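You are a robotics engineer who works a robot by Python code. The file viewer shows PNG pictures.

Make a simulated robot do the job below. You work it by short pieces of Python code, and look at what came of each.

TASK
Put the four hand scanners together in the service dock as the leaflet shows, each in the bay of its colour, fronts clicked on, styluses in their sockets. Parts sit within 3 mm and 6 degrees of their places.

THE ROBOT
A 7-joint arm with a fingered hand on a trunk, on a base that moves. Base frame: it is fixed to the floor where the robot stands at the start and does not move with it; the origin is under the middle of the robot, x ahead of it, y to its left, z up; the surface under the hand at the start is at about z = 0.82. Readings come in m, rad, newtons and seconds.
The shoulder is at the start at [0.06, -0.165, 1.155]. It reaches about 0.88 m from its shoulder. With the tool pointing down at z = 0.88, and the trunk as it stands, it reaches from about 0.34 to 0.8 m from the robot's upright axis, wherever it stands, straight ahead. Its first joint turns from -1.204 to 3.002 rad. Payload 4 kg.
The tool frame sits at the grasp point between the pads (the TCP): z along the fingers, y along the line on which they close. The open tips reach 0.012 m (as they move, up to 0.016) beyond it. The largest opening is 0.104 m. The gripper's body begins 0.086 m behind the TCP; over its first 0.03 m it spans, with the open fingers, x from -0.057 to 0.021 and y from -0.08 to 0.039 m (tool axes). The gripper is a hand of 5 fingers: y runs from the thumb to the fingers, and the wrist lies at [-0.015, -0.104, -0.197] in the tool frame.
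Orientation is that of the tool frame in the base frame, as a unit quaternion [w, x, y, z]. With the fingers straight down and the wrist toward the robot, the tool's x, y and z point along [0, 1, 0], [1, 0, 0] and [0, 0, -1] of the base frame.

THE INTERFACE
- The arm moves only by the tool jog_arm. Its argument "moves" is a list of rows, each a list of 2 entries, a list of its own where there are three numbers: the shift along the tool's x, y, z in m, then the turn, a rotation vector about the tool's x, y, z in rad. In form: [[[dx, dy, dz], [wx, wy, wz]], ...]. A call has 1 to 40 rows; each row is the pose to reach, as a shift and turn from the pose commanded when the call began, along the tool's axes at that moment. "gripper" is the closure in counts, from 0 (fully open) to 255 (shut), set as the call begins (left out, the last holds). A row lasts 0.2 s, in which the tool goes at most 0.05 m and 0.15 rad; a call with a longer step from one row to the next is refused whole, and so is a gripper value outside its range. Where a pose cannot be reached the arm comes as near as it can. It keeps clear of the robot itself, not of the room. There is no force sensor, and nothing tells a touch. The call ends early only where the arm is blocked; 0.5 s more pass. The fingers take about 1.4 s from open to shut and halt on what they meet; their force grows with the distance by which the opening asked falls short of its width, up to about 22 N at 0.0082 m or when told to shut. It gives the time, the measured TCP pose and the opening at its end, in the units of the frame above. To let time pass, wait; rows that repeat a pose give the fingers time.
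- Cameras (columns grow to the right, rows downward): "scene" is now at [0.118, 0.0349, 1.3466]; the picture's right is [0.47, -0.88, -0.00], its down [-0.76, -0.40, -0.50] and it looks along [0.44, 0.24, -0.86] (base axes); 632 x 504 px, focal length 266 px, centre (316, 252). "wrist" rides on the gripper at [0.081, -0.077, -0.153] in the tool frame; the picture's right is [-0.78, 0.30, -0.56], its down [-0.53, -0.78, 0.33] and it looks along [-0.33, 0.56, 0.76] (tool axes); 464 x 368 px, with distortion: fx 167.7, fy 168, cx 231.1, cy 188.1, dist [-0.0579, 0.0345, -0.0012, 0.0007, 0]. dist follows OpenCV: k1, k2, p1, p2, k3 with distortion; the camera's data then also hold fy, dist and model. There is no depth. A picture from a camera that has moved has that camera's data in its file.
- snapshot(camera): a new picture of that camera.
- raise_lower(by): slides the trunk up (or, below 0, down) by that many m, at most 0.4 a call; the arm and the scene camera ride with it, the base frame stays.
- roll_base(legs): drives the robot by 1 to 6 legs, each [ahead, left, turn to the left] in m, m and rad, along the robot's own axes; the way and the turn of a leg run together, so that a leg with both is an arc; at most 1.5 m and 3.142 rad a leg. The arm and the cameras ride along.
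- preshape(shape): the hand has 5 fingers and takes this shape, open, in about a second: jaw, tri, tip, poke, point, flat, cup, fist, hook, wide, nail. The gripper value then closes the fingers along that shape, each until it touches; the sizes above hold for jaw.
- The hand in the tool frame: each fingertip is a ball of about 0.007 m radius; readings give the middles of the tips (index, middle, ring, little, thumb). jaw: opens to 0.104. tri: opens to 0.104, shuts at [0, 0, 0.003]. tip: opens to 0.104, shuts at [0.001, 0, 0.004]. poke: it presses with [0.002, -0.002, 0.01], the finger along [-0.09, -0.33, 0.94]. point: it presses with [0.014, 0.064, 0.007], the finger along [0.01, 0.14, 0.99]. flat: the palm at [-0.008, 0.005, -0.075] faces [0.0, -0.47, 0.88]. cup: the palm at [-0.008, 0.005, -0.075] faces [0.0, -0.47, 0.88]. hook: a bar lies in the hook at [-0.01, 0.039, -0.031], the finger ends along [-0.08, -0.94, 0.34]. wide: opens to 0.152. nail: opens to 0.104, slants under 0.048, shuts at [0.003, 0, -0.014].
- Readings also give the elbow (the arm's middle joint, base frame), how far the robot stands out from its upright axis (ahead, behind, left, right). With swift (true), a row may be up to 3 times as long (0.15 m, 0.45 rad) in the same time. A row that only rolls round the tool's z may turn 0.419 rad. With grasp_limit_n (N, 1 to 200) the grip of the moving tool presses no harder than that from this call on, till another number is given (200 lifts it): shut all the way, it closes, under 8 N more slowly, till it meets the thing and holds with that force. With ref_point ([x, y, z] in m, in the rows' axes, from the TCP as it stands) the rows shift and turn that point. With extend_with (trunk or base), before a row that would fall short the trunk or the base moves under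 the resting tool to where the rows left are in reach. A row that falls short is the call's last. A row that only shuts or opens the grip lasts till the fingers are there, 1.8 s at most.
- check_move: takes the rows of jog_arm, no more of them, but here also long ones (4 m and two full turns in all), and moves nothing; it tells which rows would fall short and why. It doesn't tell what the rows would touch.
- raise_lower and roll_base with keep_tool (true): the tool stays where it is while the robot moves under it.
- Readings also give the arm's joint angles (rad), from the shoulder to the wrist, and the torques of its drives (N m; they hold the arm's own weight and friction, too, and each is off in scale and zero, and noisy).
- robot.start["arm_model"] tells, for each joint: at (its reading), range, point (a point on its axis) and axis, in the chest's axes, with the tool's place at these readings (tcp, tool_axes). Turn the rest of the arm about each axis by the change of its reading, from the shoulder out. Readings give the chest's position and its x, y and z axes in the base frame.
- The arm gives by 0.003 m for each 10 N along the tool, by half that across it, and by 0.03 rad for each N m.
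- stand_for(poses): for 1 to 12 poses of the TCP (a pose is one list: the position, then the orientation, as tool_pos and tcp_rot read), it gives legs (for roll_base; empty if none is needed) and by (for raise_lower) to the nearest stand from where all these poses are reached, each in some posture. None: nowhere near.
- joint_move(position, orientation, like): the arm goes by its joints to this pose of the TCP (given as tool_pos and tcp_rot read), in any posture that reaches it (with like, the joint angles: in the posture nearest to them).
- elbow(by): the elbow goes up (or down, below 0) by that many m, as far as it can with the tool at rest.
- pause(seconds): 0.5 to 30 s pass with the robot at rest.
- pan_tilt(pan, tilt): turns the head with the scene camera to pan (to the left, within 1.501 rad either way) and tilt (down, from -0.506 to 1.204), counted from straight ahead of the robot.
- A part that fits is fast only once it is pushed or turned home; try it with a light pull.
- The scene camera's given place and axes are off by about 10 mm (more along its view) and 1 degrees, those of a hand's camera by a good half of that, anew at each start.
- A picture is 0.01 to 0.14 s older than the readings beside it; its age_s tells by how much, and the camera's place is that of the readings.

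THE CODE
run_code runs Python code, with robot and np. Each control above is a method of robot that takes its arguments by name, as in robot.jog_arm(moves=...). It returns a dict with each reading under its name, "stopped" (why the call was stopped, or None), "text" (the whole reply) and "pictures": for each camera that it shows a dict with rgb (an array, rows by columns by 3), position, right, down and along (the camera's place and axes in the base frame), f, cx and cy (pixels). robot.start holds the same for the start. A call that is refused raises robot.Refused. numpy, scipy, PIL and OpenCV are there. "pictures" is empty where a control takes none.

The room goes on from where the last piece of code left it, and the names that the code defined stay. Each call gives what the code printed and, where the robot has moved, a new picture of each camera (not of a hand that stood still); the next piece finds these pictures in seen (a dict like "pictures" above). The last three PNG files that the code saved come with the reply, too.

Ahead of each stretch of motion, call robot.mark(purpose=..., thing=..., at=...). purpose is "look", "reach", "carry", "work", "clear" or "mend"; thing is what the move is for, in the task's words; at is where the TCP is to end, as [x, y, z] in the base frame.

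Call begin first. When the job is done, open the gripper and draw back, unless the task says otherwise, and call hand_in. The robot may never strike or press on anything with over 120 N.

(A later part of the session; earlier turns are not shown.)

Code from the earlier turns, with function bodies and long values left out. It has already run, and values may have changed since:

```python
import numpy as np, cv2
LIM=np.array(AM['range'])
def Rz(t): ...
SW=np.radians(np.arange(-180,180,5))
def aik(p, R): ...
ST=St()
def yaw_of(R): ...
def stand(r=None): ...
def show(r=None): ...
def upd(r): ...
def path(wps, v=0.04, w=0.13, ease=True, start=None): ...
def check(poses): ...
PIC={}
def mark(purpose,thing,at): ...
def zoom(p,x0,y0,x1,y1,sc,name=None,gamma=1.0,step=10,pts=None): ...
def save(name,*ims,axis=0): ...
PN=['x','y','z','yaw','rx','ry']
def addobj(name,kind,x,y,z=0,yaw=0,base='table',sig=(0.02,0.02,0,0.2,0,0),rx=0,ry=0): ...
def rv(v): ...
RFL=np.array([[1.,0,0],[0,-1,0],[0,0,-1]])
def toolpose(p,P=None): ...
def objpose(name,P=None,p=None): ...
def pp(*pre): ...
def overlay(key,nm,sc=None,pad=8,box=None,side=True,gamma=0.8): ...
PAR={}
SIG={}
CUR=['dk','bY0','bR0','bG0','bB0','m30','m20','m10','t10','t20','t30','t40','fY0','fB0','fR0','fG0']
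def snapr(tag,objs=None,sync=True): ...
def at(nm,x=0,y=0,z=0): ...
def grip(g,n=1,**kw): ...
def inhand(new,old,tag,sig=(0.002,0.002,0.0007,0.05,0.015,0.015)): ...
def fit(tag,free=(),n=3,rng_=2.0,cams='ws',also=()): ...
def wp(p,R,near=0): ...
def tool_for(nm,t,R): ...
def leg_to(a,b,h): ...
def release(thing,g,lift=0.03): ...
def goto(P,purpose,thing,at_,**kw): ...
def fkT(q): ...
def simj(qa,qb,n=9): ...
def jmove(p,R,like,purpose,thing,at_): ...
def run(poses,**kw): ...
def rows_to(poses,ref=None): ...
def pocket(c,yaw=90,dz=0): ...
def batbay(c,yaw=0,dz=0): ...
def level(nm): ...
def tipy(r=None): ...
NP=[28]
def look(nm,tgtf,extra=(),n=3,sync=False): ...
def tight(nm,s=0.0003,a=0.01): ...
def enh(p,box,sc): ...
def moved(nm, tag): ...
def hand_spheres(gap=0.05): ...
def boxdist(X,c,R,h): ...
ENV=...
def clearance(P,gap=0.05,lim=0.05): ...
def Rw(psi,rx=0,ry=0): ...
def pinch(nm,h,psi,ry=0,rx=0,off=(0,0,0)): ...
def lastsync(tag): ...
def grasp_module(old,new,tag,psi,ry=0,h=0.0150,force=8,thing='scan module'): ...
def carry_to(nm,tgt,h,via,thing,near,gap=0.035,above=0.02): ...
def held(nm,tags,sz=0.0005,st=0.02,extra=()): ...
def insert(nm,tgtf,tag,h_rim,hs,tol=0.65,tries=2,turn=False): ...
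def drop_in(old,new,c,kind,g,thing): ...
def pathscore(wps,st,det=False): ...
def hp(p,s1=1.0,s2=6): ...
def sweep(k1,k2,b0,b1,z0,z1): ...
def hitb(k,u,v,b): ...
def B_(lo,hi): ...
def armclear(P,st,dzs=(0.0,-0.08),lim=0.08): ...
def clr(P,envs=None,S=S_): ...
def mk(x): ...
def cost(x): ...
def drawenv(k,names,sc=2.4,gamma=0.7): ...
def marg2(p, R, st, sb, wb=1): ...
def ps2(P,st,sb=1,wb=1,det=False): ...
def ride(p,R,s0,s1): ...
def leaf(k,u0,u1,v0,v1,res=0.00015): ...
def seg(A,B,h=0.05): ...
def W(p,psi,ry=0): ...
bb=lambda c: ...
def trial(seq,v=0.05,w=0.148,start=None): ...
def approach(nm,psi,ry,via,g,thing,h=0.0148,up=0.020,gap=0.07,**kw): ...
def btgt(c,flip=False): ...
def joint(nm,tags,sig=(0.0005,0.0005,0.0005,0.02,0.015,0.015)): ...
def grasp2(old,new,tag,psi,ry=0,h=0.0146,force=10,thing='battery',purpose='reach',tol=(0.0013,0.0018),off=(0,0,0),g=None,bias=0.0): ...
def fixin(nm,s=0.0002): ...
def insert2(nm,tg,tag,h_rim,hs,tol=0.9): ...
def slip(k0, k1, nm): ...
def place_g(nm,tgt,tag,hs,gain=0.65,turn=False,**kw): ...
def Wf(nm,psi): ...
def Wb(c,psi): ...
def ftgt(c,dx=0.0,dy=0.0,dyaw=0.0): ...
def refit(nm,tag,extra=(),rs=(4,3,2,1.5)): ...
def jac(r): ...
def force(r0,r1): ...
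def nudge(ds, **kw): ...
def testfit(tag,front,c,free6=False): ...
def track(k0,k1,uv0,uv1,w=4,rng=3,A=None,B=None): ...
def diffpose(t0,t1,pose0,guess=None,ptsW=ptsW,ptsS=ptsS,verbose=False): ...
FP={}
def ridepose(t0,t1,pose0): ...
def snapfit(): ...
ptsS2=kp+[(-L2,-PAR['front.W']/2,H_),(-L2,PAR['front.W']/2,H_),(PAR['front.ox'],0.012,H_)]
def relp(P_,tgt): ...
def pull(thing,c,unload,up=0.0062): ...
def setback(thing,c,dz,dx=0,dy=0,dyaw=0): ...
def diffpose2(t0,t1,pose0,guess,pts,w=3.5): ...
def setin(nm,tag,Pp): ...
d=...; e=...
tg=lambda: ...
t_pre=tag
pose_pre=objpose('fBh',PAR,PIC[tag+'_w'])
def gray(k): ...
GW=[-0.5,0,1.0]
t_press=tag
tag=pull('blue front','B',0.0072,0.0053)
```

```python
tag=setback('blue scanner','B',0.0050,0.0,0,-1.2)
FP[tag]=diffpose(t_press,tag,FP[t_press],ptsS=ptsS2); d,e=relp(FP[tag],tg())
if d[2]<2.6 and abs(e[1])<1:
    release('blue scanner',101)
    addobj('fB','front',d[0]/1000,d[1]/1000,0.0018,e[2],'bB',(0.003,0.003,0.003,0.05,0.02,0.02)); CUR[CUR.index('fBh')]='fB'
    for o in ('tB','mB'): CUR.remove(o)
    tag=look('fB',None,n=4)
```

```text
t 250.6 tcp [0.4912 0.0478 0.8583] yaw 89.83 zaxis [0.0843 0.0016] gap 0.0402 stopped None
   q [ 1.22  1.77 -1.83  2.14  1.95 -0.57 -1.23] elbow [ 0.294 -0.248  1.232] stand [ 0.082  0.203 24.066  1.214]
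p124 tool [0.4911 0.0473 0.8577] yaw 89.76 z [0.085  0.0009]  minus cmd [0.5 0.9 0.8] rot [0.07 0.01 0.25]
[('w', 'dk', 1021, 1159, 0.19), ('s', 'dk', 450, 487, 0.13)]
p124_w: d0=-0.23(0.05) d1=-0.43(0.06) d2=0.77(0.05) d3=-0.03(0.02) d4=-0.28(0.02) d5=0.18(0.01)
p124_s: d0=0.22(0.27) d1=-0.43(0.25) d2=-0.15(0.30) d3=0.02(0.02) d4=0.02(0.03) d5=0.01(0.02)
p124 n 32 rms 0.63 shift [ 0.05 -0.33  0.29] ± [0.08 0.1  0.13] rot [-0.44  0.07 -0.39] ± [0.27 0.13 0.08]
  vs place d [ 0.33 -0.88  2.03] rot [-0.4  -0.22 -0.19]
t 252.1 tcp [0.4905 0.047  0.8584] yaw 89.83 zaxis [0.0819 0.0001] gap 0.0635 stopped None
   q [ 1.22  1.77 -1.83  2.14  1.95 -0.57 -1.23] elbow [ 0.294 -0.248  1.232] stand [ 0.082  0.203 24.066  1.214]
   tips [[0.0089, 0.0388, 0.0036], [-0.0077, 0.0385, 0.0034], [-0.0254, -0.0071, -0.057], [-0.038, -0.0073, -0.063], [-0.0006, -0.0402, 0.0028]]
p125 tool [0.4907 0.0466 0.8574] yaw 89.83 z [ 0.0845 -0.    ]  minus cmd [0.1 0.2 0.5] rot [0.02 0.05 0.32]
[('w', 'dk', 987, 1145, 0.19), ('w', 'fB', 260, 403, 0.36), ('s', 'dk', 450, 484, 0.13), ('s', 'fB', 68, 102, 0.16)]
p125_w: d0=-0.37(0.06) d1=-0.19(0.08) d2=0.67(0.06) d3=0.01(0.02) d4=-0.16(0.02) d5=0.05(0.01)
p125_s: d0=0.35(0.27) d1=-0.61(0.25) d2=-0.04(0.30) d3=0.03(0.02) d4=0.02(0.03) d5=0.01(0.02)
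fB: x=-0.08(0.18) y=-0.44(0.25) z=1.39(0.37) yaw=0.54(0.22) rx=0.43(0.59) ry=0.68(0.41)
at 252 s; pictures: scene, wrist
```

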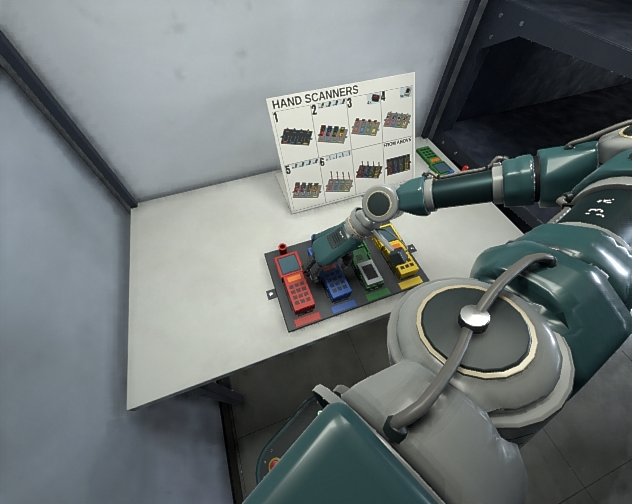

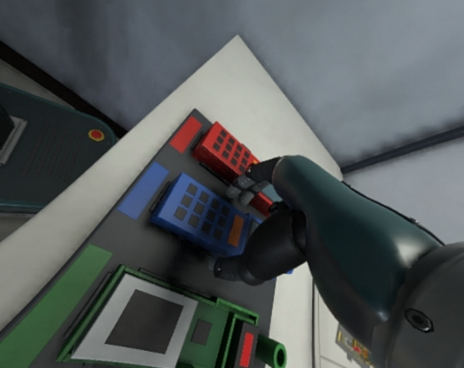

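```python
GF=at('fG0',-0.003,0,0.011); print(GF)
for psi in (89.6,-90.4):
    for ry in (0,15,25):
        print(psi,ry,end=' '); clearance([(GF,Rw(psi,0,ry if psi<0 else -ry))],0.06,0.06)
def allq(p,R,st):
    out=[]
    a,b,h,zc=st; Rb=Rz(np.radians(h)); Q0,E=aik(Rb.T@(np.array(p)-[a,b,zc]),Rb.T@R)
    if Q0 is None: return None
    El=np.array([a,b,zc])+E@Rb.T; mid=LIM.mean(1); Qs=[]
    for fl in (0,1):
        Q=Q0[:,1].copy()
        if fl: Q[:,0]+=np.pi; Q[:,1]=np.pi-Q[:,1]; Q[:,2]+=np.pi
        Qs.append((Q-mid+np.pi)%(2*np.pi)-np.pi+mid)
    Q=np.concatenate(Qs); El=np.r_[El,El]
    m=np.minimum(Q-LIM[:,0],LIM[:,1]-Q); m[:,3]=np.minimum(LIM[3,1]-Q[:,3],Q[:,3]-0.3); m[:,1]-=0.1
    m=np.minimum(m.min(-1),(El[:,2]-1.0)*5); m[np.r_[SW,SW]>0.3]=-9
    return m,Q,El
def best(p,R,st):
    o=allq(p,R,st); 
    if o is None: return -9,None
    j=o[0].argmax(); return round(float(o[0][j]),2),o[1][j].round(2)
PG=at('bG',-0.003,0,0.026)
res=[]
for a in (0.08,0.12,0.16,0.19):
  for b in (0.2,0.14,0.08,0.02,-0.04):
    for h in (-10,0,12,24,36,48):
        st=(a,b,h,1.22); m1=best(GF,Rw(89.6),st)[0]; m2=best(PG,Rw(-91.4),st)[0]; m3=best(GF,Rw(-90.4,0,22),st)[0]; m4=best(PG,Rw(88.6,0,22),st)[0]
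        res.append((min(m1,m2),min(m3,m4),a,b,h,m1,m2,m3,m4))
for r_ in sorted(res,reverse=True)[:10]: print(r_)
print()
for r_ in sorted(res,key=lambda x:-x[1])[:10]: print(r_)
print(best(PG,Rw(-91.4),stand()),best(GF,Rw(-90.4,0,22),stand()),best(GF,Rw(89.6),stand()))
```

```text
[ 0.784  -0.4639  0.8339]
89.6 0 clearance {'leaflet': (0.046, 0, [0.01, 0.05, -0.03]), 'postR': (0.052, 0, [-0.01, -0.1, -0.2]), 'upright': (0.014, 0, [-0.01, -0.1, -0.2]), 'gusset': (0.021, 0, [-0.01, -0.1, -0.2]), 'shelfLo': (0.022, 0, [0.0, -0.05, -0.04]), 'fG': (-0.0, 0, [0.0, -0.04, 0.0])}
89.6 15 clearance {'leaflet': (0.045, 0, [0.01, 0.05, -0.03]), 'gusset': (0.031, 0, [-0.01, -0.1, -0.2]), 'shelfLo': (0.022, 0, [0.0, -0.05, -0.04]), 'fG': (-0.0, 0, [0.0, -0.04, 0.0])}
89.6 25 clearance {'leaflet': (0.044, 0, [0.01, 0.05, -0.03]), 'gusset': (0.055, 0, [-0.01, -0.1, -0.2]), 'shelfLo': (0.022, 0, [0.0, -0.05, -0.04]), 'fG': (-0.0, 0, [0.0, -0.04, 0.0])}
-90.4 0 clearance {'leaflet': (0.001, 0, [-0.01, -0.09, -0.18]), 'support': (0.048, 0, [-0.01, -0.1, -0.2]), 'backwall': (0.038, 0, [0.08, -0.08, -0.16]), 'shelfLo': (0.022, 0, [0.01, 0.05, -0.03]), 'fG': (0.0, 0, [0.0, -0.04, 0.0])}
-90.4 15 clearance {'leaflet': (0.003, 0, [0.08, -0.08, -0.16]), 'styli': (0.053, 0, [-0.01, -0.07, -0.16]), 'shelfLo': (0.022, 0, [0.01, 0.05, -0.03]), 'fG': (0.0, 0, [0.0, -0.04, 0.0])}
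-90.4 25 clearance {'leaflet': (0.018, 0, [0.08, -0.08, -0.16]), 'styli': (0.025, 0, [-0.01, -0.07, -0.16]), 'shelfLo': (0.022, 0, [0.01, 0.05, -0.03]), 'fG': (0.0, 0, [0.0, -0.04, 0.0])}
(-9, 0.7, 0.12, 0.02, 0, -9, 0.05, 0.7, 0.7)
(-9, 0.68, 0.08, -0.04, 12, -9, 0.04, 0.68, 0.74)
(-9, 0.67, 0.16, 0.02, -10, -9, 0.08, 0.69, 0.67)
(-9, 0.65, 0.12, -0.04, -10, -9, -0.03, 0.65, 0.7)
(-9, 0.64, 0.12, -0.04, 0, -9, 0.06, 0.64, 0.71)
(-9, 0.64, 0.08, 0.02, 24, -9, 0.1, 0.73, 0.64)
(-9, 0.63, 0.08, -0.04, 24, -9, 0.13, 0.68, 0.63)
(-9, 0.62, 0.16, -0.04, -10, -9, 0.1, 0.62, 0.68)
(-9, 0.62, 0.12, 0.08, 12, -9, 0.1, 0.67, 0.62)
(-9, 0.61, 0.16, 0.08, -10, -9, 0.05, 0.61, 0.68)

(-9, 0.7, 0.12, 0.02, 0, -9, 0.05, 0.7, 0.7)
(-9, 0.68, 0.08, -0.04, 12, -9, 0.04, 0.68, 0.74)
(-9, 0.67, 0.16, 0.02, -10, -9, 0.08, 0.69, 0.67)
(-9, 0.65, 0.12, -0.04, -10, -9, -0.03, 0.65, 0.7)
(-9, 0.64, 0.08, 0.02, 24, -9, 0.1, 0.73, 0.64)
(-9, 0.64, 0.12, -0.04, 0, -9, 0.06, 0.64, 0.71)
(-9, 0.63, 0.08, -0.04, 24, -9, 0.13, 0.68, 0.63)
(-9, 0.62, 0.12, 0.08, 12, -9, 0.1, 0.67, 0.62)
(-9, 0.62, 0.16, -0.04, -10, -9, 0.1, 0.62, 0.68)
(-9, 0.61, 0.08, 0.02, 12, -9, 0.02, 0.61, 0.73)
(0.15, array([ 0.26,  1.46, -0.8 ,  2.25,  0.94, -1.85,  2.84])) (-9, None) (-9, None)
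at 252 s; pictures: none, as the robot has not moved
```

```python
def dp(P,st,det=False):
    V=None; ms=[]
    for p,R in P:
        o=allq(p,R,st)
        if o is None: return -9
        m,Q,El=o
        if V is None: V=m.copy()
        else:
            D=np.abs(Q[:,None]-Qo[None]).max(-1); V=np.minimum(m,np.where(D<0.8,V[None],-9).max(1))
        Qo=Q; ms.append((round(float(V.max()),2),Q[V.argmax()].round(1).tolist()))
    if det:
        for x in ms[::3]+[ms[-1]]: print('   ',x)
    return round(float(V.max()),2)
LG=23
GG=pinch('fG0',0.008,-90.4,LG,off=(0.003,0,0)); print(GG)
def wayin(start): return path([(0.58,-0.28,0.975,10,0,5),(0.715,-0.44,0.965,-72,0,19),(GG[0]-0.012,GG[1],GG[2]+0.065,-90.4,0,LG),(GG[0]-0.003,GG[1],GG[2]+0.026,-90.4,0,LG)],v=0.03,w=0.1,start=start)
PGt=at('bG',0.003,0,0.045)
def wayout(): return path([(GG[0]-0.008,GG[1],GG[2]+0.05,-90.4,0,LG),(0.735,-0.44,0.962,-78,0,LG),(0.60,-0.25,0.975,-5,0,LG),(0.50,-0.075,0.93,75,0,LG),(*PGt,88.6,0,LG)],v=0.03,w=0.1,start=(GG,Rw(-90.4,0,LG)))
ENVfG=ENV.pop('fG')
Po=wayout(); clearance(Po,0.048)
STY={'G':-0.2777,'Y':-0.3287,'B':-0.3793,'R':-0.4298}
for st in [(0.08,0.02,24,1.22),(0.12,0.08,12,1.22),(0.12,0.02,0,1.22),(0.10,0.05,18,1.22),(0.12,0.05,24,1.22),(0.08,0.02,12,1.22)]:
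    s0=ride(np.array([0.49,0.047,0.95]),Rw(90),stand(),st); Pi=wayin(s0)
    s=[(psi,min(dp(seg((0.634,STY[c],0.915,psi,0,0),(*at('dk',0.102,{'R':1.5,'B':0.5,'G':-0.5,'Y':-1.5}[c]*0.0896,0)[:2],0.925,psi,0,0)),st) for c in STY)) for psi in (-20,10,40,70)]
    print(st,'in',dp(Pi,st),'out',dp(Po,st),'styli',s)
st=(0.10,0.05,18,1.22); s0=ride(np.array([0.49,0.047,0.95]),Rw(90),stand(),st); Pi=wayin(s0); clearance(Pi,0.062); armclear(Pi,st); dp(Pi,st,True); print(); dp(Po,st,True)
```

```text
[ 0.7768 -0.4638  0.8338]
clearance {'leaflet': (0.026, 0, [0.08, -0.08, -0.16]), 'styli': (0.031, 16, [-0.01, 0.03, 0.0]), 'shelfLo': (0.028, 0, [0.01, 0.05, -0.03])}
(0.08, 0.02, 24, 1.22) in 0.32 out 0.42 styli [(-20, 0.19), (10, 0.2), (40, 0.3), (70, 0.47)]
(0.12, 0.08, 12, 1.22) in 0.33 out 0.46 styli [(-20, 0.16), (10, 0.16), (40, 0.26), (70, 0.43)]
(0.12, 0.02, 0, 1.22) in 0.33 out 0.42 styli [(-20, 0.26), (10, 0.28), (40, 0.38), (70, 0.56)]
(0.1, 0.05, 18, 1.22) in 0.32 out 0.44 styli [(-20, 0.17), (10, 0.18), (40, 0.29), (70, 0.45)]
(0.12, 0.05, 24, 1.22) in 0.26 out 0.29 styli [(-20, 0.07), (10, 0.07), (40, 0.17), (70, 0.33)]
(0.08, 0.02, 12, 1.22) in 0.33 out 0.47 styli [(-20, 0.28), (10, 0.3), (40, 0.4), (70, 0.59)]
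clearance {'styli': (0.03, 23, [0.0, -0.04, 0.0]), 'shelfLo': (0.021, 34, [-0.01, 0.05, -0.03]), 'leaflet': (0.032, 34, [0.08, -0.08, -0.16])}
  arm {'styli': (0.059, 34, 13, [0.38, -0.37, 1.14])} margin 0.32
    (0.32, [-0.8, 1.1, 0.8, 2.2, 1.8, -1.3, -0.9])
    (0.32, [-0.8, 1.0, 0.9, 2.2, 1.7, -1.3, -0.7])
    (0.32, [-0.7, 0.9, 0.9, 2.2, 1.5, -1.3, -0.5])
    (0.32, [-0.8, 0.9, 1.0, 2.1, 1.4, -1.3, -0.2])
    (0.32, [-0.8, 0.9, 1.0, 2.1, 1.3, -1.2, 0.1])
    (0.32, [-0.7, 1.0, 1.0, 2.0, 1.1, -1.2, 0.3])
    (0.32, [-0.8, 1.0, 1.0, 2.0, 1.0, -1.2, 0.6])
    (0.32, [-0.7, 1.1, 0.9, 1.9, 0.9, -1.2, 0.9])
    (0.32, [-0.7, 1.2, 0.8, 1.8, 0.8, -1.2, 1.3])
    (0.32, [-0.7, 1.3, 0.7, 1.6, 0.8, -1.2, 1.6])
    (0.32, [1.9, 1.5, -2.2, 1.4, 0.9, -1.1, 2.1])
    (0.32, [1.6, 1.3, -2.2, 1.2, 0.9, -0.9, 2.3])
    (0.32, [1.5, 1.3, -2.1, 1.1, 0.9, -0.9, 2.3])

    (0.78, [0.9, 1.3, -1.3, 1.1, 0.8, -1.0, 2.2])
    (0.78, [0.8, 1.5, -1.1, 1.4, 0.8, -1.1, 2.1])
    (0.77, [1.0, 1.7, -1.3, 1.7, 0.8, -1.0, 2.0])
    (0.64, [1.2, 1.8, -1.5, 1.8, 0.9, -0.8, 1.8])
    (0.55, [1.3, 1.9, -1.6, 1.9, 1.0, -0.7, 1.4])
    (0.5, [1.1, 2.0, -1.5, 2.0, 1.3, -0.5, 1.1])
    (0.46, [0.9, 2.0, -1.4, 2.1, 1.7, -0.4, 0.5])
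    (0.45, [0.7, 2.0, -1.2, 2.1, 2.3, -0.4, -0.2])
    (0.44, [0.8, 1.9, -1.3, 2.1, 2.3, -0.5, -0.4])
    (0.44, [0.6, 1.8, -1.1, 2.1, 2.4, -0.6, -0.7])
    (0.44, [0.0, 1.8, -0.5, 2.0, 2.4, -0.7, -0.8])
    (0.44, [1.0, 1.4, -1.4, 2.0, 2.1, -1.0, -0.8])
    (0.44, [1.6, 1.3, -2.1, 1.9, 2.3, -0.9, -1.0])
at 252 s; pictures: none, as the robot has not moved
```

```python
lastsync(tag); p0=ST.cmd[0]
P=path([(p0[0],p0[1],0.885,89.8,0,-4),(p0[0]+0.025,p0[1]-0.005,0.945,80,0,0)],v=0.04)
goto(P,'clear','blue scanner',P[-1][0])
stC=(0.08,0.04,14.0,1.22)
mark('reach','green front',GG)
r=upd(robot.roll_base(legs=[leg_to(*stC[:3])])); show()
r=upd(robot.preshape(shape='tip')); show()
tag='p%d'%NP[0]; NP[0]+=1; snapr(tag); fit(tag,['fY','fR','fB'],n=3); lastsync(tag)
Pi=path([(0.585,-0.30,0.975,5,0,6),(0.715,-0.44,0.965,-72,0,19),(GG[0]-0.012,GG[1]+0.001,GG[2]+0.065,-90.4,0,LG),(GG[0]-0.003,GG[1],GG[2]+0.028,-90.4,0,LG)],v=0.045,w=0.145); clearance(Pi,0.064); armclear(Pi,stand()); print(len(Pi)); rr=check(Pi)
Pall=Pi+path([(*GG,-90.4,0,LG)],v=0.03,start=Pi[-1]); rr=check(Pall)
```

```text
t 253.4 tcp [0.5159 0.0416 0.9461] yaw 79.80 zaxis [-0.0063 -0.0001] gap 0.0637 stopped None
   q [ 1.36  1.85 -1.66  2.16  1.97 -0.83 -0.91] elbow [ 0.27  -0.254  1.23 ] stand [ 0.081  0.202 24.074  1.219]
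t 255.6 tcp [ 0.4788 -0.197   0.9437] yaw 69.68 zaxis [-0.0052 -0.0021] gap 0.0637 stopped None
   q [ 1.36  1.85 -1.66  2.15  1.97 -0.83 -0.92] elbow [ 0.186 -0.442  1.234] stand [ 0.08   0.038 13.911  1.22 ]
t 256.5 tcp [ 0.4789 -0.1969  0.944 ] yaw 69.68 zaxis [-0.0052 -0.0021] gap 0.0998 stopped None
   q [ 1.36  1.85 -1.66  2.15  1.97 -0.83 -0.92] elbow [ 0.186 -0.442  1.234] stand [ 0.08   0.038 13.911  1.22 ]
p126 tool [ 0.4791 -0.1967  0.9446] yaw 69.77 z [-0.0058 -0.004 ]  minus cmd [ -36.4 -237.8   -0.4] rot [ -0.26   0.31 -10.23]
[('w', 'dk', 981, 1043, 0.17), ('w', 'fY', 384, 389, 0.1), ('w', 'fB', 305, 312, 0.12), ('w', 'fR', 258, 270, 0.12), ('s', 'dk', 1089, 1111, 0.13), ('s', 'fY', 242, 244, 0.08), ('s', 'fB', 299, 300, 0.1), ('s', 'fR', 306, 306, 0.11)]
p126_w: d0=-0.25(0.16) d1=-0.37(0.13) d2=-0.70(0.17) d3=-0.01(0.03) d4=-0.09(0.03) d5=0.02(0.02)
p126_s: d0=0.11(0.25) d1=0.07(0.27) d2=0.40(0.24) d3=0.05(0.02) d4=0.00(0.03) d5=0.02(0.02)
fY: x=-0.21(0.11) y=0.09(0.10) z=1.88(0.19) yaw=-0.68(0.08) rx=-0.26(0.33) ry=-0.17(0.13)
fR: x=1.19(0.14) y=-0.34(0.12) z=1.22(0.20) yaw=-1.50(0.11) rx=-0.12(0.30) ry=-0.29(0.14)
fB: x=0.23(0.11) y=-0.16(0.10) z=1.75(0.15) yaw=0.40(0.10) rx=0.45(0.26) ry=-0.28(0.13)
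clearance {'styli': (0.031, 14, [0.0, -0.04, 0.0]), 'shelfLo': (0.02, 22, [-0.01, 0.06, -0.03]), 'leaflet': (0.032, 22, [0.08, -0.08, -0.16])}
  arm {'shelfUp': (0.079, 18, 6, [0.31, -0.42, 1.21]), 'styli': (0.061, 22, 13, [0.38, -0.37, 1.14])} margin 0.37
23
every row is in reach
fingertips at the last pose, as now bent (base frame): [[0.923, -0.142, 0.859], [0.872, -0.1, 0.902], [0.854, -0.105, 0.904], [0.842, -0.109, 0.905], [0.874, -0.037, 0.861]]
every row is in reach
fingertips at the last pose, as now bent (base frame): [[0.925, -0.14, 0.831], [0.875, -0.099, 0.874], [0.857, -0.104, 0.876], [0.845, -0.108, 0.877], [0.877, -0.036, 0.833]]
at 260 s; pictures: scene, wrist
```

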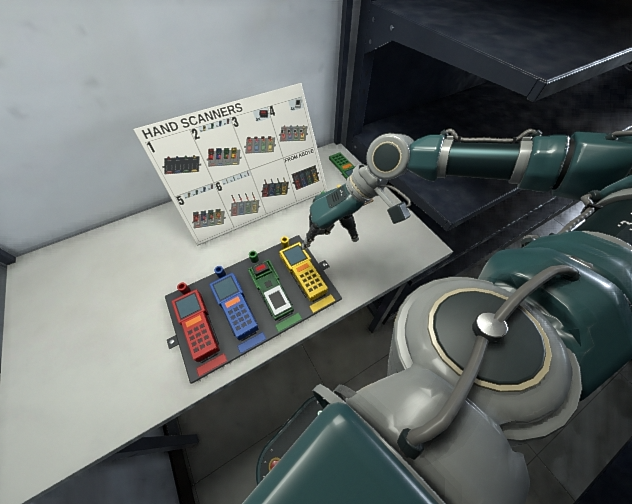

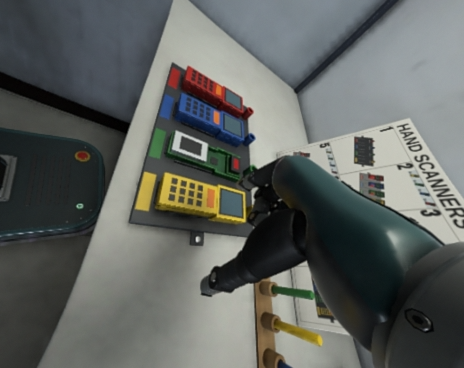

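```python
save('a.png',drawenv('p126_s',['leaflet','shelfUp','gusset','shelfLo'],2,0.5))
save('b.png',drawenv('p45_w',['shelfLo'],1.5,0.45),drawenv('p102_w',['shelfLo'],1.5,0.45),axis=1)
```

```text
at 260 s; pictures: a.png, b.png
```

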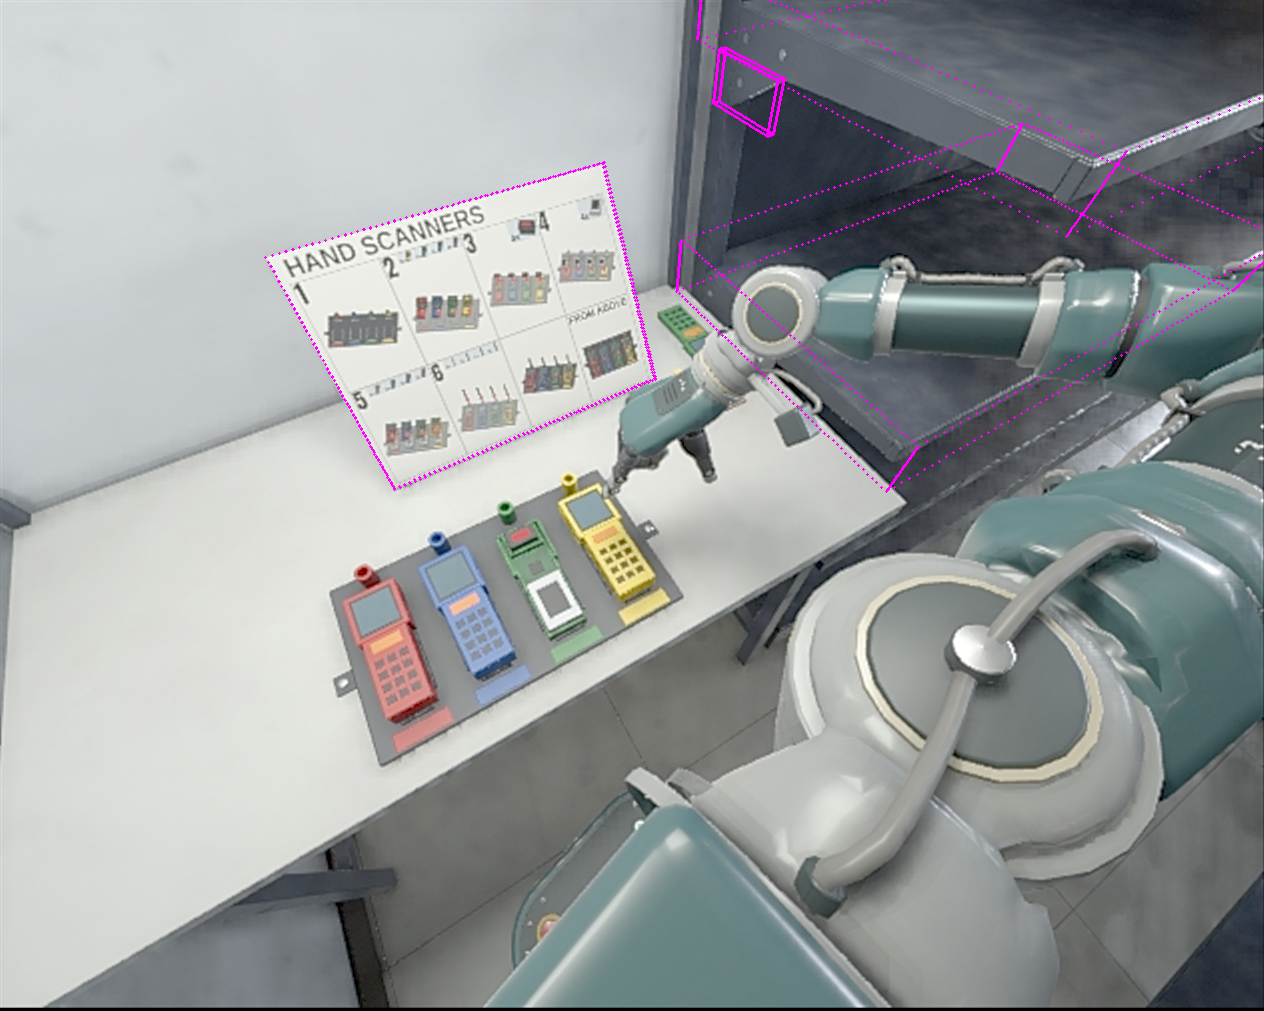

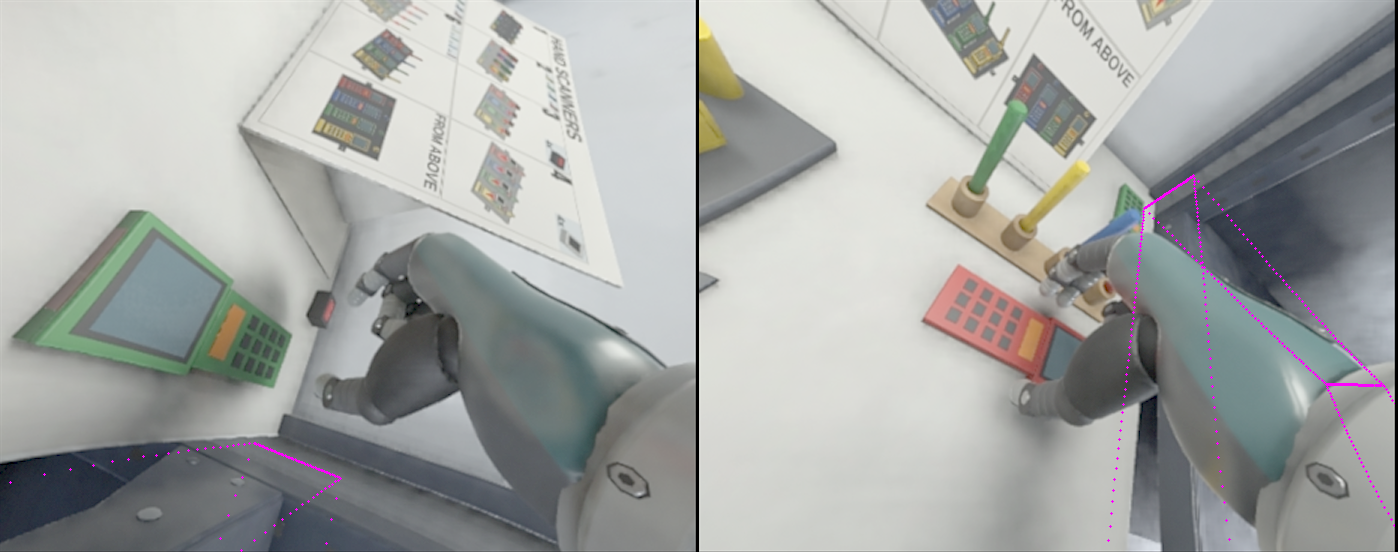

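```python
goto(Pi,'reach','green front',GG,gripper=100)
tag=look('fG0',None)
save('a.png',overlay(tag+'_w','fG0',gamma=0.7))
print(pinch('fG0',0.008,-90.4,LG,off=(0.003,0,0)),ST.r['fingertips'])
```

```text
t 267.2 tcp [ 0.7745 -0.4624  0.8614] yaw -90.22 zaxis [0.3939 0.002 ] gap 0.0664 stopped None
   q [ 1.15  1.17 -1.54  1.05  0.78 -1.04  2.21] elbow [ 0.384 -0.366  1.159] stand [ 0.083  0.037 13.911  1.222]
p127 tool [ 0.7748 -0.4628  0.8605] yaw -90.25 z [0.3926 0.0014]  minus cmd [ 1.   1.  -1.3] rot [ 0.2  -0.12  0.14]
[('w', 'fG0', 343, 371, 0.26), ('s', 'dk', 1104, 1123, 0.12), ('s', 'fG0', 80, 87, 0.11)]
p127_w: d0=-0.03(0.35) d1=0.58(0.36) d2=1.58(0.29) d3=-0.01(0.04) d4=-0.01(0.04) d5=0.00(0.04)
p127_s: d0=0.00(0.26) d1=0.20(0.29) d2=0.46(0.21) d3=0.04(0.02) d4=-0.01(0.03) d5=0.02(0.02)
fG0: x=781.48(0.35) y=-464.61(0.35) yaw=179.36(0.13)
[ 0.7772 -0.4646  0.8338] [[-0.0002, 0.0382, 0.004], [-0.0089, -0.0043, -0.0464], [-0.0246, -0.0073, -0.0544], [-0.0367, -0.0082, -0.0617], [-0.0006, -0.0385, 0.0032]]
at 267 s; pictures: scene, wrist, a.png
```

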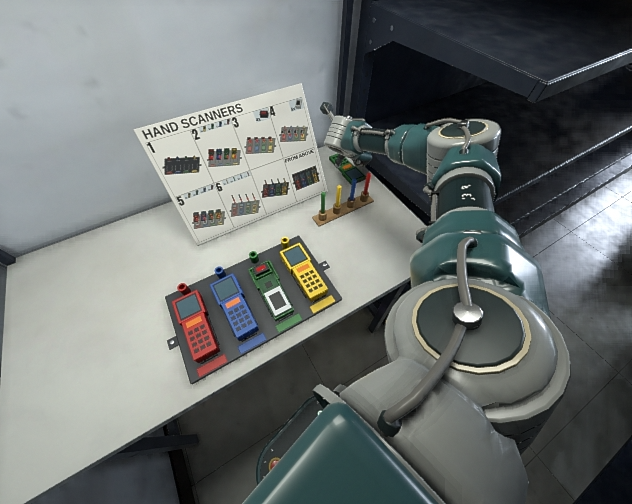

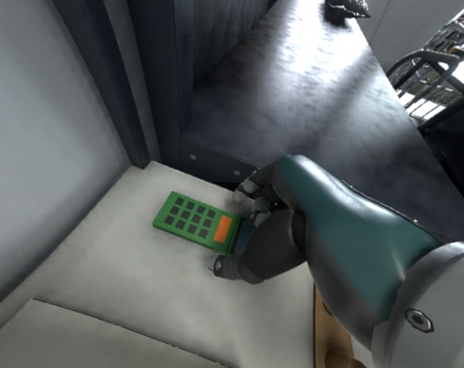

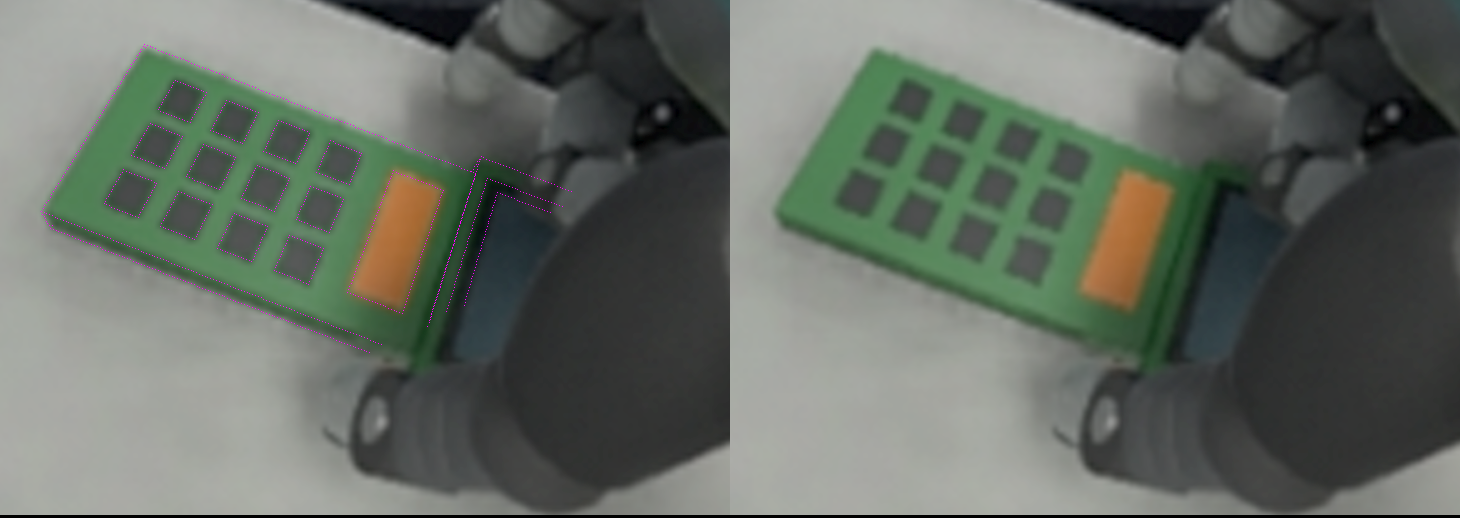

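```python
def grasp3(old,new,tag,psi,ry,h,force,thing,off,width,tol=(0.0010,0.0025),g=None):
    lastsync(tag); G=pinch(old,h,psi,ry,off=off)
    goto(path([(*G,psi,0,ry)],v=0.012),'reach',thing,G,**({'gripper':g} if g is not None else {}))
    for i in range(2):
        tag=look(old,None); G=pinch(old,h,psi,ry,off=off); e=toolpose(PIC[tag+'_w'])[0]-G; print('   off the grasp point',(e*1000).round(1))
        if -tol[1]<e[2]<tol[0] and np.abs(e[:2]).max()<0.0025: break
        if i==1: return tag
        lastsync(tag); run([(G,Rw(psi,0,ry))])
    grip(255,grasp_limit_n=force)
    if ST.r['finger_gap']>width: grip(255,n=3)
    tag=look(old,None)
    inhand(new,old,tag,sig=(0.0006,0.0006,0.0005,0.02,0.02,0.02)); pp(new); print('tipy',tipy())
    lastsync(tag); return tag
tag=grasp3('fG0','fGh',tag,-90.6,LG,0.0078,18,'green front',(0.0025,0,0),0.045)
save('a.png',overlay(tag+'_w',[o for o in CUR if o[:2]=='fG'][0],gamma=0.7))
```

```text
t 268.5 tcp [ 0.7774 -0.4637  0.8342] yaw -90.68 zaxis [ 0.3883 -0.008 ] gap 0.0664 stopped None
   q [ 1.11  1.12 -1.54  0.96  0.78 -1.    2.22] elbow [ 0.392 -0.354  1.146] stand [ 0.083  0.037 13.911  1.222]
p128 tool [ 0.7775 -0.4643  0.8343] yaw -90.64 z [ 0.3906 -0.0045]  minus cmd [-0.2  0.3  0.7] rot [-0.01  0.   -0.04]
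[('w', 'fG0', 388, 425, 0.3), ('s', 'dk', 1109, 1122, 0.12), ('s', 'fG0', 29, 35, 0.12)]
p128_w: d0=-0.28(0.45) d1=0.93(0.39) d2=1.21(0.24) d3=-0.01(0.04) d4=0.00(0.04) d5=-0.00(0.04)
p128_s: d0=-0.09(0.27) d1=0.30(0.29) d2=0.46(0.21) d3=0.03(0.02) d4=-0.02(0.03) d5=0.02(0.02)
fG0: x=781.83(0.46) y=-464.36(0.39) yaw=179.37(0.11)
   off the grasp point [-0.8  0.3  2.1]
t 269.0 tcp [ 0.7784 -0.4656  0.8318] yaw -90.68 zaxis [ 0.3883 -0.008 ] gap 0.0664 stopped None
   q [ 1.1   1.11 -1.54  0.95  0.78 -0.99  2.22] elbow [ 0.396 -0.356  1.146] stand [ 0.083  0.037 13.911  1.222]
p129 tool [ 0.7789 -0.4658  0.8323] yaw -90.74 z [ 0.3879 -0.0069]  minus cmd [ 0.8 -1.4 -1.3] rot [-0.11  0.18 -0.14]
[('w', 'fG0', 373, 407, 0.32), ('s', 'dk', 1100, 1120, 0.12), ('s', 'fG0', 30, 37, 0.18)]
p129_w: d0=-0.77(0.44) d1=0.72(0.39) d2=1.53(0.24) d3=-0.01(0.04) d4=0.00(0.04) d5=-0.01(0.04)
p129_s: d0=-0.21(0.27) d1=0.35(0.29) d2=0.51(0.21) d3=0.02(0.02) d4=-0.02(0.03) d5=0.01(0.02)
fG0: x=782.03(0.45) y=-464.88(0.39) yaw=179.35(0.11)
   off the grasp point [ 0.3 -0.3  0.8]
t 270.9 tcp [ 0.7781 -0.4653  0.8315] yaw -90.68 zaxis [ 0.3883 -0.008 ] gap 0.0395 stopped None
   q [ 1.1   1.11 -1.54  0.95  0.78 -0.99  2.22] elbow [ 0.396 -0.356  1.146] stand [ 0.083  0.037 13.906  1.222]
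   tips [[0.0004, 0.0249, 0.0032], [-0.0087, -0.0029, -0.052], [-0.0248, -0.007, -0.0592], [-0.0363, -0.0083, -0.0661], [0.0, -0.032, 0.0023]]
p130 tool [ 0.7786 -0.4654  0.8321] yaw -90.73 z [ 0.3882 -0.0062]  minus cmd [ 0.5 -1.1 -1.6] rot [-0.08  0.16 -0.13]
[('w', 'fG0', 359, 394, 0.32), ('s', 'dk', 1108, 1123, 0.12), ('s', 'fG0', 24, 33, 0.18)]
p130_w: d0=-0.59(0.43) d1=0.49(0.42) d2=0.73(0.21) d3=-0.01(0.04) d4=-0.00(0.04) d5=-0.00(0.04)
p130_s: d0=-0.10(0.27) d1=0.30(0.30) d2=0.49(0.21) d3=0.03(0.02) d4=-0.01(0.03) d5=0.02(0.02)
fG0: x=781.10(0.45) y=-462.39(0.43) yaw=179.37(0.10)
fGh: x=-1.74(0.00) y=2.70(0.00) z=-10.63(0.00) yaw=-179.90(0.00) rx=0.09(0.00) ry=22.84(0.00)
tipy 0.003550000000000001
at 271 s; pictures: scene, wrist, a.png
```

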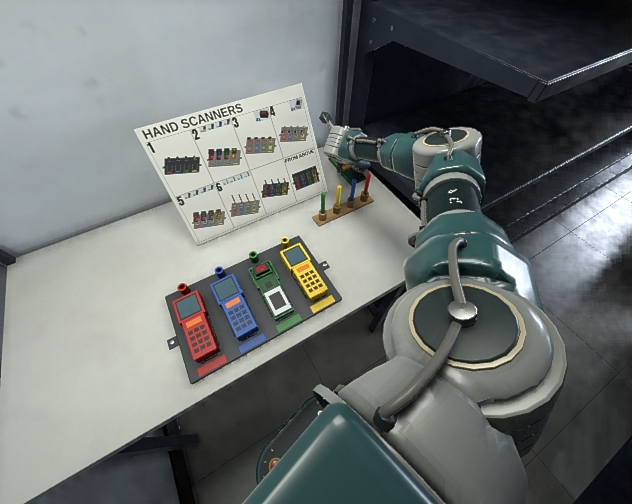

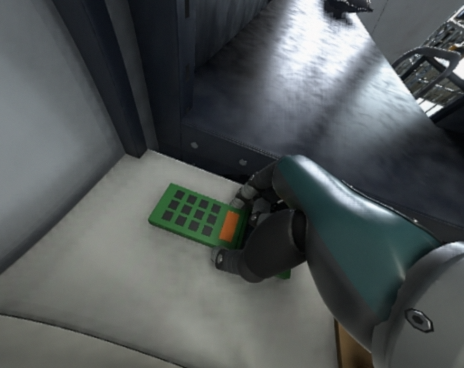

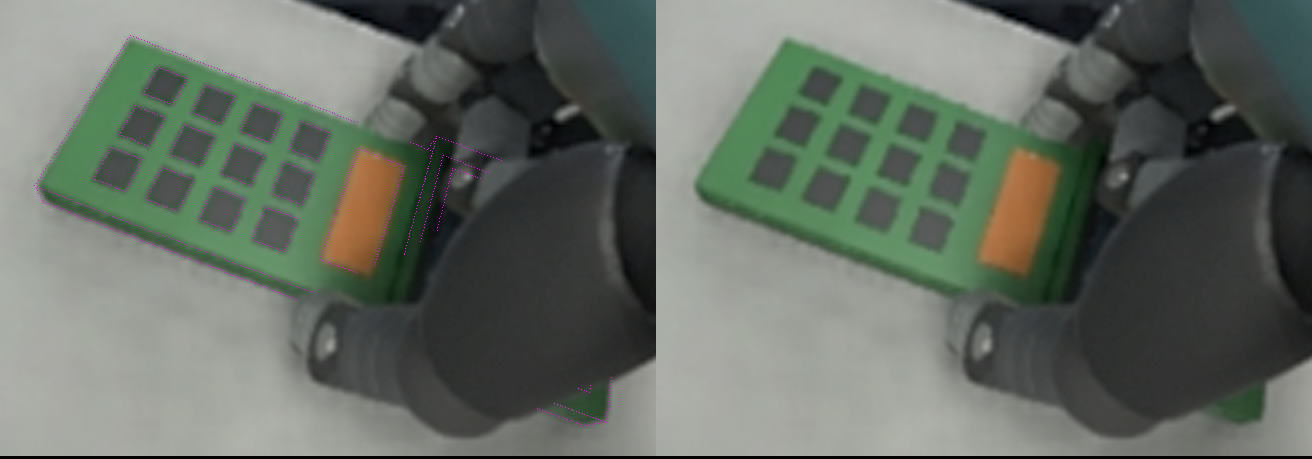

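```python
import inspect
print(ST.cmd[0], wp(*ST.cmd,near=-90))
G0=np.array(wp(*ST.cmd,near=-90))
tgt=ftgt('G'); Hv=wp(*tool_for('fGh',tgt[0]+[0,0,0.020],tgt[1]),near=90); print(np.round(Hv,4))
via=[(G0[0]-0.002,G0[1],G0[2]+0.02,*G0[3:]),(G0[0]-0.010,G0[1],G0[2]+0.055,-90.4,0,23),(0.735,-0.44,0.962,-78,0,23),(0.60,-0.25,0.975,-5,0,23),(0.50,-0.075,0.93,75,0,23)]
P=path(via+[(Hv[0],Hv[1],Hv[2]+0.02,*Hv[3:]),Hv],v=0.045,w=0.145); print(len(P))
clearance(P,0.04); armclear(P,stand())
# carried front
x,y,z,yw,rx,ry=[PAR['fGh.'+n] for n in PN]; Rl=rv([rx,ry,0])@rv([0,0,yw])
pp('front')
pts=np.array([[sx*0.076,sy*0.0,sz] for sx in np.linspace(-1,1,9) for sy in (0,) for sz in (0,)])
pts=np.array([[sx*0.076,sy*0.033,sz] for sx in np.linspace(-1,1,9) for sy in (-1,0,1) for sz in (0,0.016)])
for i,(p,R) in enumerate(P):
    Rt=R@RFL.T; X=p+(Rt@np.array([x,y,z]))+pts@(Rt@Rl).T
    d={n:round(float(boxdist(X,*e).min()),3) for n,e in ENV.items()}
    n=min(d,key=d.get); print(i,p.round(3),round(yaw_of(R)),'zmin %.3f'%X[:,2].min(),n,d[n])
r=check(P[:40])
```

```text
[ 0.7785 -0.465   0.8333] (np.float64(0.7785388779386127), np.float64(-0.46504104362910703), np.float64(0.8333414494549656), np.float64(-90.72881536166338), np.float64(-0.08935769184300424), np.float64(22.844794138529274))
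[ 0.4978 -0.0452  0.8773 88.44   -0.0843 22.8448]
26
clearance {'leaflet': (0.027, 0, [0.08, -0.08, -0.16]), 'styli': (0.031, 11, [-0.01, 0.03, 0.0]), 'shelfLo': (0.031, 0, [0.01, 0.04, -0.03])}
  arm {'leaflet': (0.079, 0, 13, [0.39, -0.37, 1.15]), 'styli': (0.056, 0, 13, [0.39, -0.37, 1.15]), 'shelfUp': (0.077, 21, 6, [0.32, -0.42, 1.23])} margin 0.48
front: L=149.76(0.17) HL=58.87(0.13) W=48.15(0.11) HW=58.05(0.13) H=11.45(0.06) sx=44.32(0.08) bl=50.38(0.14) bw=47.60(0.13) sl=43.46(0.13) sw=41.88(0.13) ox=2.74(0.16) ol=13.36(0.29) ow=32.23(0.40) kh=0.81(0.06) kx=-17.11(0.10) kp=13.92(0.05) kq=13.04(0.07) kl=8.42(0.10) kw=9.00(0.11)
0 [ 0.776 -0.465  0.855] -91 zmin 0.845 postR 0.049
1 [ 0.766 -0.465  0.897] -90 zmin 0.887 styli 0.051
2 [ 0.751 -0.455  0.937] -85 zmin 0.927 styli 0.034
3 [ 0.733 -0.438  0.962] -77 zmin 0.952 styli 0.025
4 [ 0.715 -0.42   0.966] -69 zmin 0.955 leaflet 0.02
5 [ 0.698 -0.399  0.968] -61 zmin 0.958 styli 0.028
6 [ 0.682 -0.378  0.97 ] -53 zmin 0.960 styli 0.03
7 [ 0.667 -0.356  0.972] -45 zmin 0.961 styli 0.031
8 [ 0.652 -0.334  0.973] -37 zmin 0.963 styli 0.033
9 [ 0.638 -0.312  0.974] -29 zmin 0.963 styli 0.033
10 [ 0.625 -0.29   0.975] -21 zmin 0.964 styli 0.034
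11 [ 0.612 -0.269  0.975] -13 zmin 0.964 styli 0.034
12 [ 0.6   -0.249  0.975] -5 zmin 0.964 styli 0.034
13 [ 0.587 -0.23   0.974] 3 zmin 0.964 styli 0.034
14 [ 0.574 -0.212  0.973] 11 zmin 0.962 styli 0.033
15 [ 0.561 -0.194  0.971] 20 zmin 0.960 styli 0.037
16 [ 0.549 -0.177  0.967] 28 zmin 0.956 styli 0.054
17 [ 0.537 -0.159  0.963] 36 zmin 0.952 styli 0.074
18 [ 0.526 -0.142  0.958] 44 zmin 0.947 styli 0.092
19 [ 0.516 -0.125  0.952] 52 zmin 0.941 styli 0.105
20 [ 0.508 -0.108  0.945] 60 zmin 0.934 styli 0.12
21 [ 0.503 -0.09   0.937] 68 zmin 0.927 styli 0.139
22 [ 0.5   -0.073  0.929] 76 zmin 0.918 styli 0.159
23 [ 0.498 -0.055  0.917] 84 zmin 0.906 leaflet 0.171
24 [ 0.498 -0.045  0.893] 88 zmin 0.882 leaflet 0.164
25 [ 0.498 -0.045  0.877] 88 zmin 0.867 leaflet 0.159
every row is in reach
fingertips at the last pose, as now bent (base frame): [[0.457, 0.19, 0.873], [0.497, 0.177, 0.92], [0.515, 0.18, 0.922], [0.527, 0.184, 0.923], [0.481, 0.138, 0.873]]
at 271 s; pictures: scene, wrist
```

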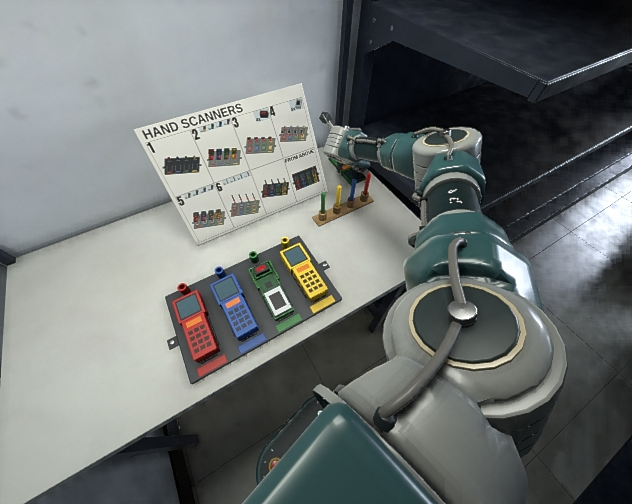

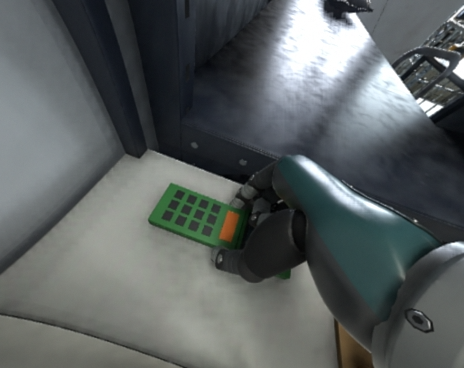

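```python
via=[(G0[0]-0.002,G0[1],G0[2]+0.02,*G0[3:]),(G0[0]-0.012,G0[1],G0[2]+0.06,-90.4,0,23),(0.728,-0.443,0.966,-80,0,23),(0.60,-0.25,0.978,-5,0,23),(0.50,-0.075,0.93,75,0,23)]
carry_to('fGh',ftgt('G'),0.020,via,'green front',near=90,gap=0.04)
tag,d,e=look('fGh',lambda:ftgt('G'))
save('o.png',overlay(tag+'_w','fGh'),overlay(tag+'_s','fGh'))
```

```text
[ 0.4978 -0.0452  0.8773 88.44   -0.0843 22.8448]
clearance {'leaflet': (0.028, 0, [0.08, -0.08, -0.16]), 'styli': (0.034, 11, [-0.01, 0.03, 0.0]), 'shelfLo': (0.031, 0, [0.01, 0.04, -0.03])}
26 rows
t 277.3 tcp [ 0.4984 -0.0461  0.8757] yaw 88.39 zaxis [-0.3898  0.0117] gap 0.0398 stopped None
   q [ 1.23  1.19 -1.65  1.8   2.15 -1.01 -0.88] elbow [ 0.385 -0.367  1.17 ] stand [ 0.081  0.039 13.911  1.218]
p131 tool [ 0.4984 -0.0464  0.8756] yaw 88.44 z [-0.3906  0.0101]  minus cmd [ 0.7 -1.2 -1.7] rot [-0.11  0.16  0.02]
[('w', 'dk', 733, 767, 0.25), ('w', 'fGh', 355, 389, 0.31), ('s', 'dk', 925, 942, 0.12), ('s', 'fGh', 146, 157, 0.13)]
p131_w: d0=-0.47(0.10) d1=1.20(0.08) d2=-0.16(0.06) d3=-0.05(0.02) d4=-0.00(0.03) d5=0.04(0.01)
p131_s: d0=-0.06(0.28) d1=0.45(0.31) d2=0.51(0.22) d3=0.04(0.03) d4=-0.00(0.03) d5=-0.02(0.02)
fGh: x=-1.95(0.11) y=2.98(0.14) z=-10.57(0.25) yaw=-180.28(0.14) rx=0.33(0.35) ry=22.32(0.30)
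  fGh vs place: d(mm) [ 0.46 -0.68 17.93] rot xyz(deg) [-0.41  0.67 -0.3 ]
at 277 s; pictures: scene, wrist, o.png
```

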